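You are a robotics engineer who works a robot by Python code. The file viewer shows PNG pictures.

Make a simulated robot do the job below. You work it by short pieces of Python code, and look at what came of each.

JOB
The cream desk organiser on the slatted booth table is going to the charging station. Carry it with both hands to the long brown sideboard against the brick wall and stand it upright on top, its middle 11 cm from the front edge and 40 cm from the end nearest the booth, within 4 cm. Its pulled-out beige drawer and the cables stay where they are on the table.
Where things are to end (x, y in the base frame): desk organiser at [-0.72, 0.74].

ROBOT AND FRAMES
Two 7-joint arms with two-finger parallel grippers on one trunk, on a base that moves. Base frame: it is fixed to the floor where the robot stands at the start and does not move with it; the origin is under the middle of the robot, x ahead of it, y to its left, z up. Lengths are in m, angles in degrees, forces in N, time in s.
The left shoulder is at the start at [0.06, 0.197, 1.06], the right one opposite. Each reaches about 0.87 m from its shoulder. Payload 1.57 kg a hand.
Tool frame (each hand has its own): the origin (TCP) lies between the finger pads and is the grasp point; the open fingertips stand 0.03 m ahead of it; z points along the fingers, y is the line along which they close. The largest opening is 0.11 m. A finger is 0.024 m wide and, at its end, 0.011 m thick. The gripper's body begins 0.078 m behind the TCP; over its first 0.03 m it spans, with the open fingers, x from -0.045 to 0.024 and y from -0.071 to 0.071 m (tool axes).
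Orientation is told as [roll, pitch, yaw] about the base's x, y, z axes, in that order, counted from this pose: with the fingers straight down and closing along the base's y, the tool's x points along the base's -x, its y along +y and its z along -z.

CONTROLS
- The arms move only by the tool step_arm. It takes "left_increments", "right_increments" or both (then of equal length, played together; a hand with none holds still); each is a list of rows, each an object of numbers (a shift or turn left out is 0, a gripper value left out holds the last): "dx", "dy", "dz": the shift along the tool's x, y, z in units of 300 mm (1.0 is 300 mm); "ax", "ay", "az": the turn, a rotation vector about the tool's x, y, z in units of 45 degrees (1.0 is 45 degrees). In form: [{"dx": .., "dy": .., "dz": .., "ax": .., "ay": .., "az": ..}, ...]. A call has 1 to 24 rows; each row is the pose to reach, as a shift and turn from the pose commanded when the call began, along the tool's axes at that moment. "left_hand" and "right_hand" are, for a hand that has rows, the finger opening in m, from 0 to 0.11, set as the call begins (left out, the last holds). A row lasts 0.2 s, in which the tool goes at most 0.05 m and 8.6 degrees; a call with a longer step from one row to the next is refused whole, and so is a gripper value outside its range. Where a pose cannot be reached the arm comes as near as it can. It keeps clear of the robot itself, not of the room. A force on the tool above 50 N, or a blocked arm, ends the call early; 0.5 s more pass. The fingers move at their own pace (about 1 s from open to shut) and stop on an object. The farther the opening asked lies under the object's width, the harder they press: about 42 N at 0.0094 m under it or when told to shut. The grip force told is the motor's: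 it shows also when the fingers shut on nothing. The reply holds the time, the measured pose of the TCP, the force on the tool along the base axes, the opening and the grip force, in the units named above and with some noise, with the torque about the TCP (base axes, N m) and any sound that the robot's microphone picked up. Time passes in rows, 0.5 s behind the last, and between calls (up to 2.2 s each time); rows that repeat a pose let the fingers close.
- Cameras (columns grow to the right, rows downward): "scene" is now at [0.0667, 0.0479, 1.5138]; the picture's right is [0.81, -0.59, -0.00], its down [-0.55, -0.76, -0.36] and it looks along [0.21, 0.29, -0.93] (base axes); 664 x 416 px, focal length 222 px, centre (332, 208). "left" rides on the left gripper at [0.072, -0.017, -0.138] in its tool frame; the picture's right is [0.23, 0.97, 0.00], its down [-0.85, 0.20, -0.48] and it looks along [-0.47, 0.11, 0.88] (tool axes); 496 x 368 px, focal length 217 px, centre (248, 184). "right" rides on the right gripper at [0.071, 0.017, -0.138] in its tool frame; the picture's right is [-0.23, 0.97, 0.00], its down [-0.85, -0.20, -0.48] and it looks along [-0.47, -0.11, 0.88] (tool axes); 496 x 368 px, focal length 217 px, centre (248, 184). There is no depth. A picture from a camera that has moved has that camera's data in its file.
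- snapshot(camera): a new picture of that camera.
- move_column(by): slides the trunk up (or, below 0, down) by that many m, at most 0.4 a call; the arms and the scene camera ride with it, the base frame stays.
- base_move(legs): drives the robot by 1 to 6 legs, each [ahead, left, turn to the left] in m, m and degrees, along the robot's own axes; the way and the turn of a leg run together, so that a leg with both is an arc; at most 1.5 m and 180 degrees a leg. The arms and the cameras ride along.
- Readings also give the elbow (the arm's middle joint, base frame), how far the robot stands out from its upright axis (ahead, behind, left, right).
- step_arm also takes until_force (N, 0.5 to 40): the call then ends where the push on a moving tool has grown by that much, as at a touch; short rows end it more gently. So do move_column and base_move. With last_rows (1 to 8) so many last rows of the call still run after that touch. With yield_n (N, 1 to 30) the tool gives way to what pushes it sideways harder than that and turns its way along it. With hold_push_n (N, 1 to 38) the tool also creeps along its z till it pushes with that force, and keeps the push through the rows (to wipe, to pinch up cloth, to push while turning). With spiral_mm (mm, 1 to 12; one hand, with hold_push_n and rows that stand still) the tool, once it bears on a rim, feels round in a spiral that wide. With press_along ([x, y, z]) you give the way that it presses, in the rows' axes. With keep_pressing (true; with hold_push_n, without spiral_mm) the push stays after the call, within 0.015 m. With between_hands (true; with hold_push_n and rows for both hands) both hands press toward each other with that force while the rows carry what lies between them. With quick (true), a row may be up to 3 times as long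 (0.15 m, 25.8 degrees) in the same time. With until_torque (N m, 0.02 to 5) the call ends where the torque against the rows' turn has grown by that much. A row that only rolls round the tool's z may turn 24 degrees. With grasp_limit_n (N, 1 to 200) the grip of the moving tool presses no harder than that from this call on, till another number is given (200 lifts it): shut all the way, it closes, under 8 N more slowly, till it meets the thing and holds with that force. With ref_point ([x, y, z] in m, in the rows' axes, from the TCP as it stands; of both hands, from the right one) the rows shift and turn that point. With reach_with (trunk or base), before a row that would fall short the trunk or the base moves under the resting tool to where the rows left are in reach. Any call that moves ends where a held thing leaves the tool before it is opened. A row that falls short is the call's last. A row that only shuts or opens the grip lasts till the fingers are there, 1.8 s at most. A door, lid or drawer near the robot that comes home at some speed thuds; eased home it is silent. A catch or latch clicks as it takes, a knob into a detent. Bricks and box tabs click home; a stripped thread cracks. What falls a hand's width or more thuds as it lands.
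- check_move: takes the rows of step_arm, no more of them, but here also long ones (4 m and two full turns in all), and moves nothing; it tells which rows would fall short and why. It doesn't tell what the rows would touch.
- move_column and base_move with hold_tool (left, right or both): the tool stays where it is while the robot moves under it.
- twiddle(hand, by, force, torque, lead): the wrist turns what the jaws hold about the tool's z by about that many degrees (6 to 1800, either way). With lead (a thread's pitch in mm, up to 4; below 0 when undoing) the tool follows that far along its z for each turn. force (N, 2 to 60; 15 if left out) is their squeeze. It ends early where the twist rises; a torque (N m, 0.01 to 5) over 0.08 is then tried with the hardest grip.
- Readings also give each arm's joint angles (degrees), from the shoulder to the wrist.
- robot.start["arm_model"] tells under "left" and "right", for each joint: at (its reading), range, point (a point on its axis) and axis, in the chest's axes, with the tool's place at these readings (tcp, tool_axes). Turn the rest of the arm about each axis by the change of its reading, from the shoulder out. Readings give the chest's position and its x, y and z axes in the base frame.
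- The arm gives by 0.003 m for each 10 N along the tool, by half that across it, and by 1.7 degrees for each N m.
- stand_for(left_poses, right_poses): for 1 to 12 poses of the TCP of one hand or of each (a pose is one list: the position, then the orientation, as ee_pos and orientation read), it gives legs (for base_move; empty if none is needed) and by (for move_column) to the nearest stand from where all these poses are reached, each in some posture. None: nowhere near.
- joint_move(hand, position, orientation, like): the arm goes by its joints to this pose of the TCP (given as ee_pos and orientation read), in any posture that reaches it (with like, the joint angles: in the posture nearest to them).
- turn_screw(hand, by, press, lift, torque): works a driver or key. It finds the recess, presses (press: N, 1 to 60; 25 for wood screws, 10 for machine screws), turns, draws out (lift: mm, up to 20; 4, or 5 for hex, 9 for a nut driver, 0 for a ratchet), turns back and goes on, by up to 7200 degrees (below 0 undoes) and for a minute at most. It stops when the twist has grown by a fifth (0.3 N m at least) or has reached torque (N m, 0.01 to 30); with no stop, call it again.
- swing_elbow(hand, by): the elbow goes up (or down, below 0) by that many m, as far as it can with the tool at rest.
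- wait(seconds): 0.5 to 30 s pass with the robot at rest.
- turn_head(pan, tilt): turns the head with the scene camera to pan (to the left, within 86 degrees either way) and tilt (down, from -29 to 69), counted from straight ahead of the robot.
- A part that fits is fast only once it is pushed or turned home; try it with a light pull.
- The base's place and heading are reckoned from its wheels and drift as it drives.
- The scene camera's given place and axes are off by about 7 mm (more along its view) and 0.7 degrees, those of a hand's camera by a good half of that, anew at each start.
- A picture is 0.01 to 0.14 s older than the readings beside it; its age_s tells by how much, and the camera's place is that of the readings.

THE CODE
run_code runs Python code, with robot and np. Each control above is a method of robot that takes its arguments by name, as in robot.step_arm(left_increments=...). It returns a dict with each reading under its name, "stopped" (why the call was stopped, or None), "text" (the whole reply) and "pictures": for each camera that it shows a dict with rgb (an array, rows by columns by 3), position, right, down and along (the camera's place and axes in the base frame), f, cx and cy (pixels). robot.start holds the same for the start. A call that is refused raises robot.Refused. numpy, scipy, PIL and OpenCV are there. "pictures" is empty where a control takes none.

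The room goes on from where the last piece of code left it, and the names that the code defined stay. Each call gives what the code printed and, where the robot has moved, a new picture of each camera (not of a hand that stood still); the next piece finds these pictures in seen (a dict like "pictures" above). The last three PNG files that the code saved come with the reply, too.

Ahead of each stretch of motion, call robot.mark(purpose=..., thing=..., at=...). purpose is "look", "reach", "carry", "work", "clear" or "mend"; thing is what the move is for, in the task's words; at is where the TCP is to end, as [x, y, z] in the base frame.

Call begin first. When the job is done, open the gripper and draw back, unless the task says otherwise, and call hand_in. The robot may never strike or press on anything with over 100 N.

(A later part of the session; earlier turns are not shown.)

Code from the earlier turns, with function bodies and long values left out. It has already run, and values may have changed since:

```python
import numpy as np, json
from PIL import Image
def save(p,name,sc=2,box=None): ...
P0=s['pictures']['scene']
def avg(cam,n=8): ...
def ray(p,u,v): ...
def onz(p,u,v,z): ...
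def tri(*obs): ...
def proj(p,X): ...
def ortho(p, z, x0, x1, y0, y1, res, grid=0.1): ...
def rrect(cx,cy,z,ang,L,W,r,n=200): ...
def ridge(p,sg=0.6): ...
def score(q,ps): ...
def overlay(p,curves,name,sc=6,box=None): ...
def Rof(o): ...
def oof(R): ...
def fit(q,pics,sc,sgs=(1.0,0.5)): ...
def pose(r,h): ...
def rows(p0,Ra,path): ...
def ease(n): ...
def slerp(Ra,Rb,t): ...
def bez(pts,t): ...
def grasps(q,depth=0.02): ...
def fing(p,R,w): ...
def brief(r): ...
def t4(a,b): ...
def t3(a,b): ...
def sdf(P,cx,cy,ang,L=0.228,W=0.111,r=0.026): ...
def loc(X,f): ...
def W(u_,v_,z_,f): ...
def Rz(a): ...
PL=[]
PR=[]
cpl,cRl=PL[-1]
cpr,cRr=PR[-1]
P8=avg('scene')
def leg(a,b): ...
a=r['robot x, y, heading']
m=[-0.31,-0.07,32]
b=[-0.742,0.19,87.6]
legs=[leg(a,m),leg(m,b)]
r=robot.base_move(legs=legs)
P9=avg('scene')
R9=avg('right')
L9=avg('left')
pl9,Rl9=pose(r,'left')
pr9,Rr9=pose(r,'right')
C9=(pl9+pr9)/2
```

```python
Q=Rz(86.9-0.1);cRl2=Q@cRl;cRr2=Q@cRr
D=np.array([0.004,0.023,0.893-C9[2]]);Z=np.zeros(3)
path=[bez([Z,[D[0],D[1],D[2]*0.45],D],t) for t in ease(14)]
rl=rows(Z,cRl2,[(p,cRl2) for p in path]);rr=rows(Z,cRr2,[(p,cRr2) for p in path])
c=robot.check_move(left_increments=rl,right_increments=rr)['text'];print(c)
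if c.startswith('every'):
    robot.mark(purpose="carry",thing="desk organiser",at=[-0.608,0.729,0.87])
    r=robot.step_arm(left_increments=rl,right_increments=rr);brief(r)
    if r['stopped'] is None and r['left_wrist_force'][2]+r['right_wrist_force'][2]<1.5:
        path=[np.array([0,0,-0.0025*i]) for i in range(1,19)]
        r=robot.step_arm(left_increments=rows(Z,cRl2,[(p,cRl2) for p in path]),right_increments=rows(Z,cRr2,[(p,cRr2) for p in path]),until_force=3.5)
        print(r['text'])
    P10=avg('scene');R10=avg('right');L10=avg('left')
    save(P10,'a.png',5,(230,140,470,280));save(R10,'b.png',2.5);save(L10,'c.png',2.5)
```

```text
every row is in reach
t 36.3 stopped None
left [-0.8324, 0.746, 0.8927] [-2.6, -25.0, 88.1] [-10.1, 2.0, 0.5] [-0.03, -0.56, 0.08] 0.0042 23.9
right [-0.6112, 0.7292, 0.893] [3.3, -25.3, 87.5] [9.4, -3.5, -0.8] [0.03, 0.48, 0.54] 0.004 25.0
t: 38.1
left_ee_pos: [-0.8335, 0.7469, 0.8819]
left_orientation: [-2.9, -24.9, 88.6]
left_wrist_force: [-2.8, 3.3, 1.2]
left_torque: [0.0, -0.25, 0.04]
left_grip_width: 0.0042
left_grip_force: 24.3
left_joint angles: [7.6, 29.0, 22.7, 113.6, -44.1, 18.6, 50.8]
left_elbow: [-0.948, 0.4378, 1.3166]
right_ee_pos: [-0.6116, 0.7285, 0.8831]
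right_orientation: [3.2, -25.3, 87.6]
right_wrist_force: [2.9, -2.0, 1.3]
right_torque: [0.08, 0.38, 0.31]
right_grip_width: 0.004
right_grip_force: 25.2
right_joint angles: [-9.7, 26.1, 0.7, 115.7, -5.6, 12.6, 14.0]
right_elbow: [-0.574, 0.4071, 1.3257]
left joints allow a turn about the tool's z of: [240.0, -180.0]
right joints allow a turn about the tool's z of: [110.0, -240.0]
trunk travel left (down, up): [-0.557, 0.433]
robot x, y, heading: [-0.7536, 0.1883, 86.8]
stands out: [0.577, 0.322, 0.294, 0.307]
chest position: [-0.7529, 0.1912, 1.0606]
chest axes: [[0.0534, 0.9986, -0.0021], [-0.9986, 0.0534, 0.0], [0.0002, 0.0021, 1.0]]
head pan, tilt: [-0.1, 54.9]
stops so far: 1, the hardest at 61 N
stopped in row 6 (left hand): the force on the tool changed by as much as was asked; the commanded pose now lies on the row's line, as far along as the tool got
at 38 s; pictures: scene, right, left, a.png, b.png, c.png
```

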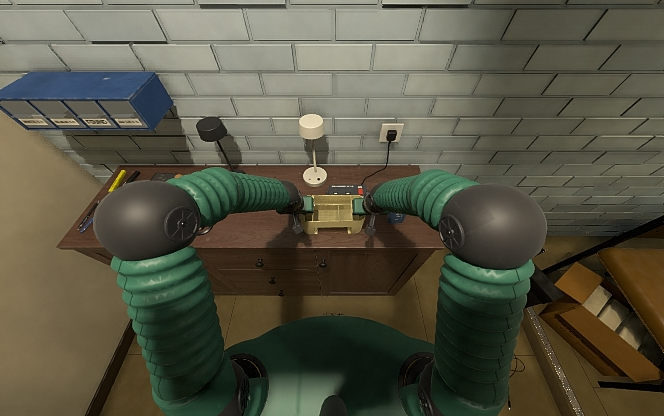

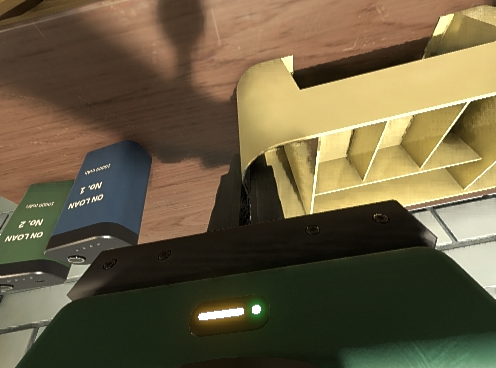

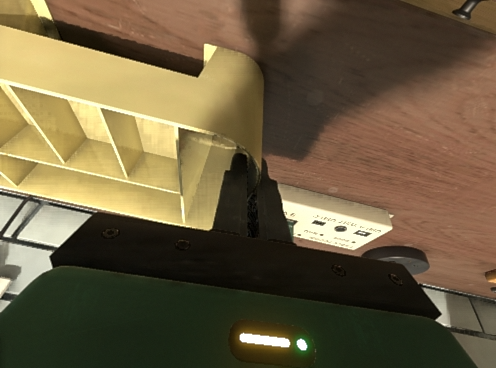

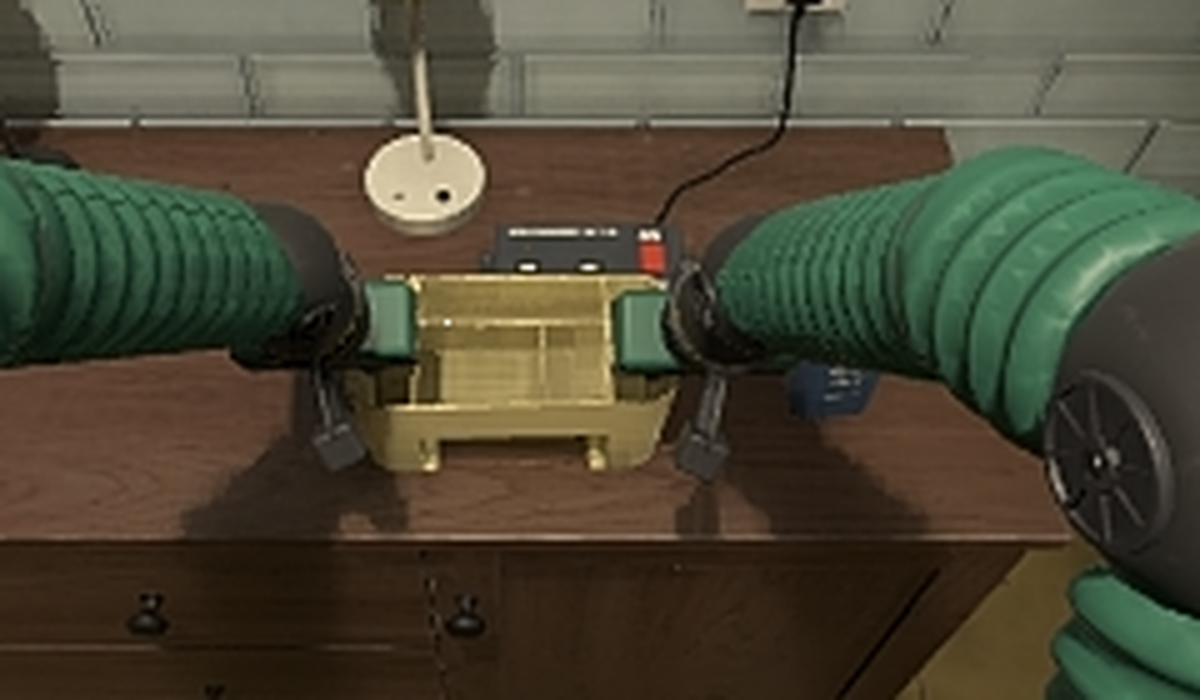

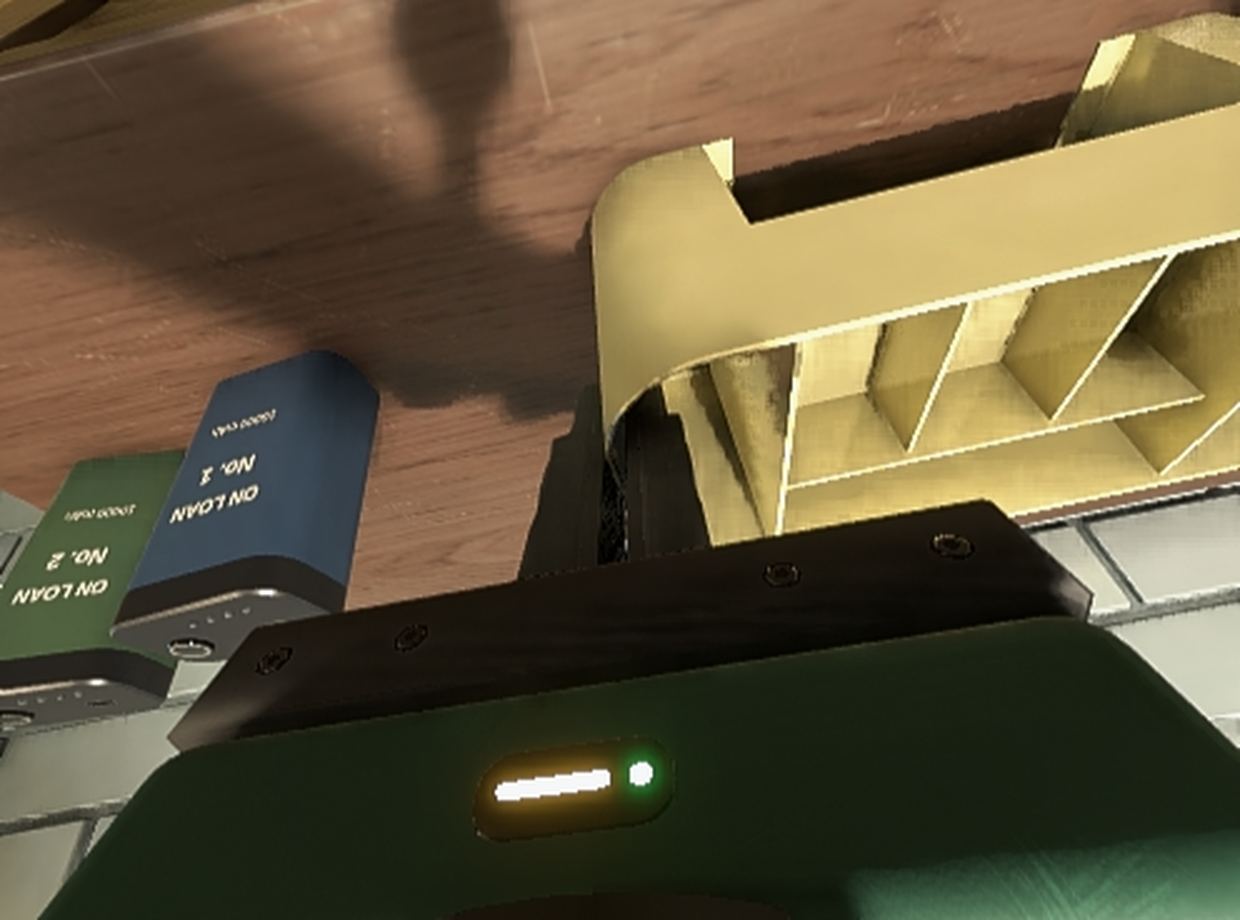

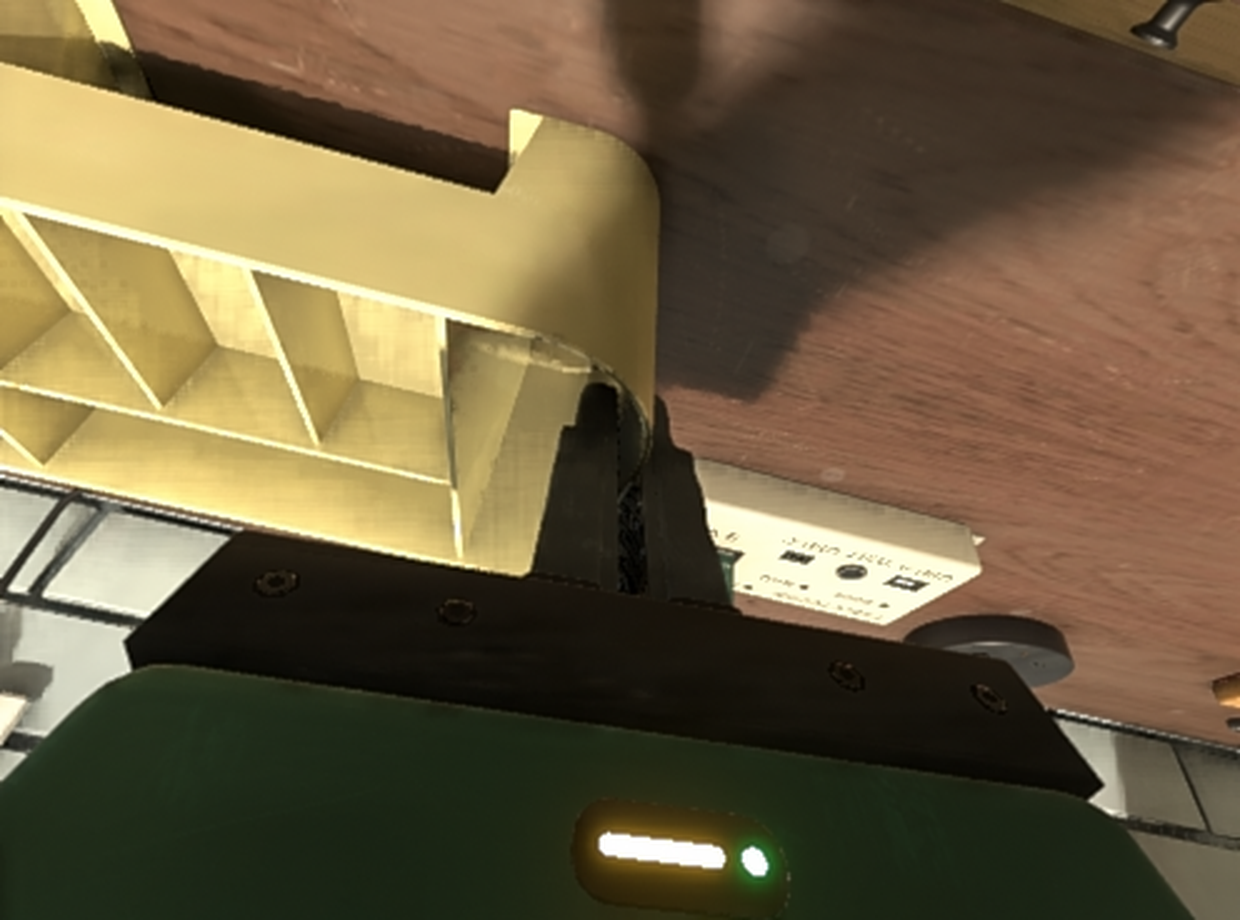

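```python
k=2.5
print('scratch',tri((R9,552/k,50/k),(R10,549/k,110/k)),'green corner',tri((R9,222/k,316/k),(R10,77/k,461/k)),'blue',tri((R9,329/k,250/k),(R10,220/k,381/k)))
print('spots',tri((L9,750/k,140/k),(L10,786/k,245/k)),tri((L9,795/k,333/k),(L10,835/k,475/k)),tri((L9,909/k,385/k),(L10,984/k,539/k)))
print('feet',tri((L10,511/k,110/k),(R10,1099/k,42/k)))
sn=[robot.snapshot(camera='left') for _ in range(10)];print(sn[0].keys())
if 'left_wrist_force' in sn[0]: print(np.mean([x['left_wrist_force'] for x in sn],0),np.mean([x['right_wrist_force'] for x in sn],0))
for z in(0.79,0.80):
    cn=onz(P10,444,247.7,z);e=onz(P10,250,247.7,z);a=(e-cn)/np.linalg.norm(e-cn);n=np.array([a[1],-a[0],0])
    rim=(onz(P10,230+512/5,140+406/5,z+.096)+onz(P10,230+512/5,140+277/5,z+.096))/2
    print(z,cn,rim,'from end',(rim-cn)@a,'from front',(rim-cn)@n)
```

```text
scratch (array([-0.6161,  0.6756,  0.7807]), [0.0003, 0.0003]) green corner (array([-0.3699,  0.745 ,  0.7975]), [0.0006, 0.0006]) blue (array([-0.4586,  0.7261,  0.7982]), [0.0008, 0.0008])
spots (array([-0.8752,  0.7188,  0.8041]), [0.0001, 0.0001]) (array([-0.9468,  0.8295,  0.8049]), [0.0006, 0.0006]) (array([-1.0405,  0.8504,  0.8089]), [0.0005, 0.0005])
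feet (array([-0.781 ,  0.6969,  0.8027]), [0.0012, 0.0012])
dict_keys(['stopped', 'text', 'taken', 'pictures'])
0.79 [-0.3244  0.6188  0.79  ] [-0.7214  0.7498  0.886 ] from end 0.40359859272655896 from front 0.10901780026403293
0.8 [-0.3301  0.6145  0.8   ] [-0.7218  0.7428  0.896 ] from end 0.39815982070172273 from front 0.10664136659980604
at 38 s; pictures: none, as the robot has not moved
```

```python
fw=np.array([np.cos(np.radians(86.9)),np.sin(np.radians(86.9)),0]);lf=np.array([-fw[1],fw[0],0]);up=np.array([0,0,1.])
robot.mark(purpose="clear",thing="desk organiser",at=[float(x) for x in np.array(r['right_ee_pos'])+.16*up-.11*fw-.04*lf])
r=robot.step_arm(left_increments=[{'dz':0}],right_increments=[{'dz':0}],left_hand=0.032,right_hand=0.032);brief(r)
if r['stopped'] is None and min(r['left_grip_width'],r['right_grip_width'])>0.028:
    pl,Rl=pose(r,'left');pr,Rr=pose(r,'right')
    zs=np.cumsum([.003,.005,.006,.007,.007,.008,.009,.011])
    def way(sg):
        p=[z*up for z in zs]
        e=.16*up-.11*fw+sg*.04*lf
        p+=[bez([zs[-1]*up,.14*up,e],t) for t in (.09,.2,.33,.47,.61,.74,.86,.95,1)]
        return p
    rl=rows(Z,Rl,[(p,Rl) for p in way(1)]);rr=rows(Z,Rr,[(p,Rr) for p in way(-1)])
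    c=robot.check_move(left_increments=rl,right_increments=rr)['text'];print(c)
    if c.startswith('every'):
        r=robot.step_arm(left_increments=rl,right_increments=rr);print(r['text'])
P11=avg('scene');save(P11,'a.png',5,(230,140,470,280))
```

```text
t 39.5 stopped None
left [-0.8319, 0.7449, 0.8824] [-2.3, -24.9, 88.3] [0.1, 0.4, 0.3] [0.0, 0.02, -0.01] 0.032 0.0
right [-0.6129, 0.7303, 0.8807] [2.7, -25.3, 86.9] [0.5, 0.1, 0.9] [-0.04, -0.01, -0.02] 0.0321 0.1
every row is in reach
t: 43.6
left_ee_pos: [-0.8794, 0.6403, 1.0415]
left_orientation: [-2.4, -24.9, 88.3]
left_wrist_force: [0.5, -0.5, -0.3]
left_torque: [-0.01, 0.03, 0.0]
left_grip_width: 0.032
left_grip_force: 0.0
left_joint angles: [34.9, -10.7, 38.7, 125.5, 10.4, 38.1, -1.1]
left_elbow: [-0.9138, 0.2432, 1.3733]
right_ee_pos: [-0.5807, 0.6178, 1.0402]
right_orientation: [2.7, -25.3, 86.9]
right_wrist_force: [-0.2, 0.4, 0.2]
right_torque: [0.0, 0.03, 0.02]
right_grip_width: 0.0321
right_grip_force: 0.0
right_joint angles: [-8.3, -9.3, -0.9, 127.0, -1.1, 36.8, 7.6]
right_elbow: [-0.5524, 0.2223, 1.3735]
left joints allow a turn about the tool's z of: [180.0, -60.0]
right joints allow a turn about the tool's z of: [170.0, -190.0]
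trunk travel left (down, up): [-0.557, 0.433]
robot x, y, heading: [-0.7536, 0.1883, 86.8]
stands out: [0.467, 0.322, 0.294, 0.307]
chest position: [-0.7546, 0.1904, 1.0619]
chest axes: [[0.0534, 0.9986, -0.0012], [-0.9986, 0.0534, 0.0001], [0.0001, 0.0012, 1.0]]
head pan, tilt: [-0.1, 54.9]
stops so far: 1, the hardest at 61 N
at 44 s; pictures: scene, right, left, a.png
```

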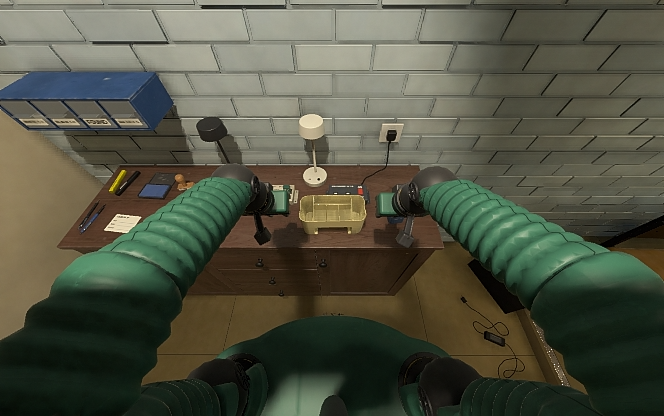

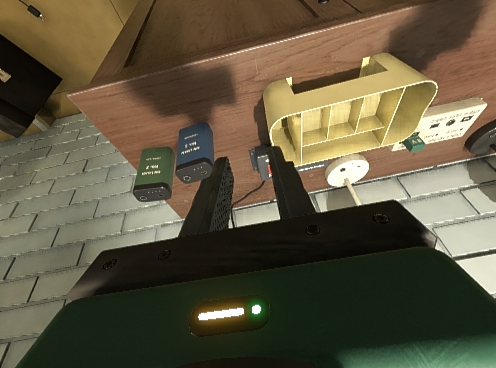

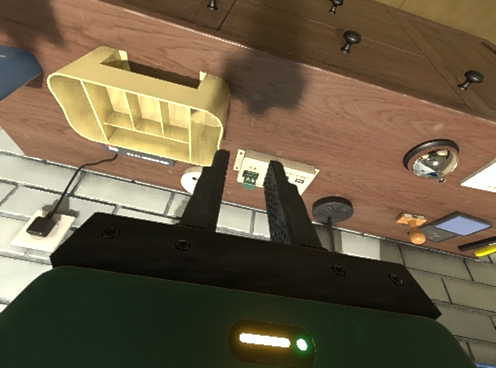

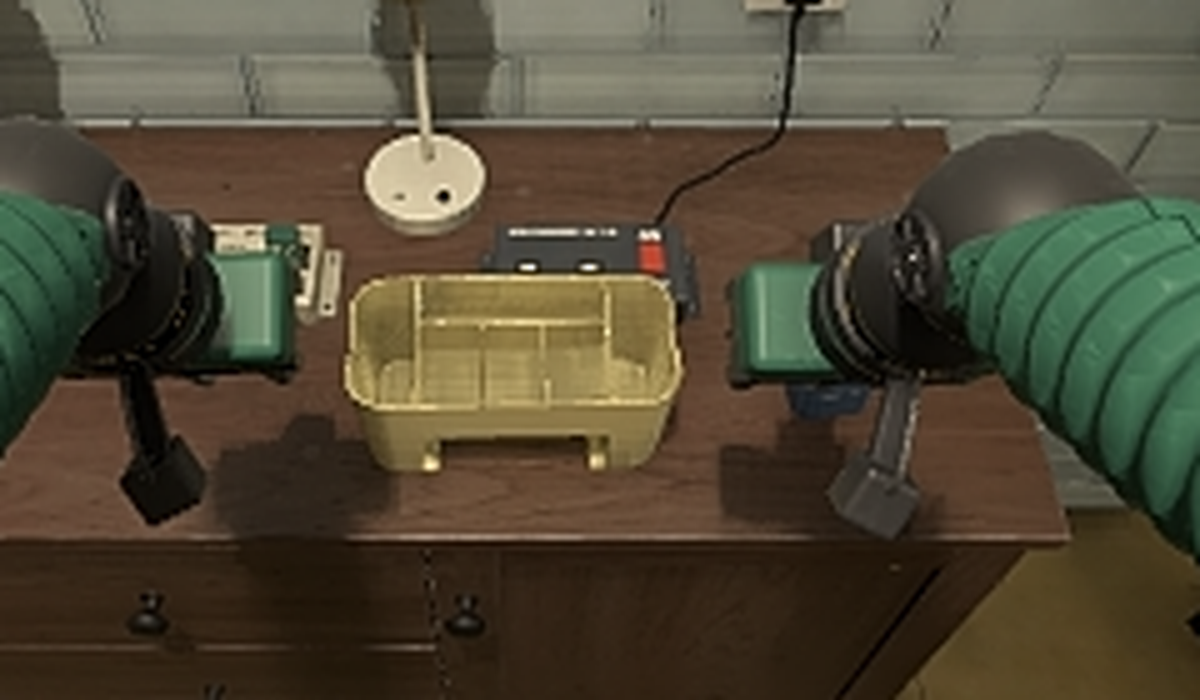

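```python
R11=avg('right')
qf=fit(np.array([-0.722,0.743,0.896,-3,.226,.109,.025]),[P11],[.003,.003,0,1,0,0,0])
for nm,cn,e in(('scene',onz(P11,444,247.9,.8),onz(P11,250,247.7,.8)),('right',onz(R11,66.5,93,.8),onz(R11,400,15,.8))):
    a=(e-cn)/np.linalg.norm(e-cn);n=np.array([a[1],-a[0],0]);print(nm,cn,'from end',(qf[:3]-cn)@a,'from front',(qf[:3]-cn)@n)
overlay(R11,[(rrect(*qf),(255,0,0))],'a.png',2.5)
```

```text
[-0.7213  0.7427  0.896  -1.9684  0.226   0.109   0.025 ] -32.07454299926758
scene [-0.33    0.6133  0.8   ] from end 0.3979393837496473 from front 0.10727420831285191
right [-0.3378  0.6101  0.8   ] from end 0.39353164917794325 from front 0.0990484808775578
at 44 s; pictures: a.png
```

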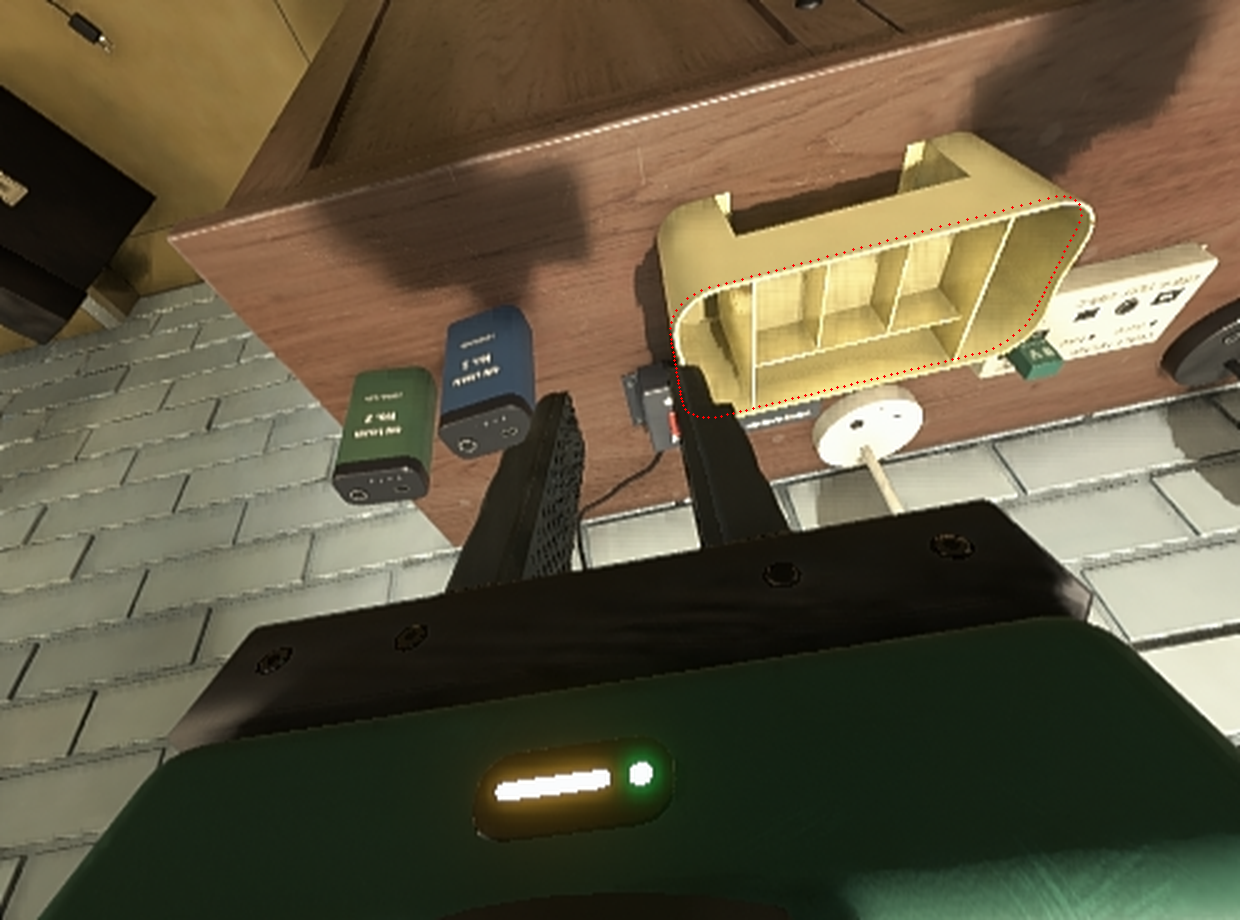

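Request:
hand_in()

```text
Handed in.
```

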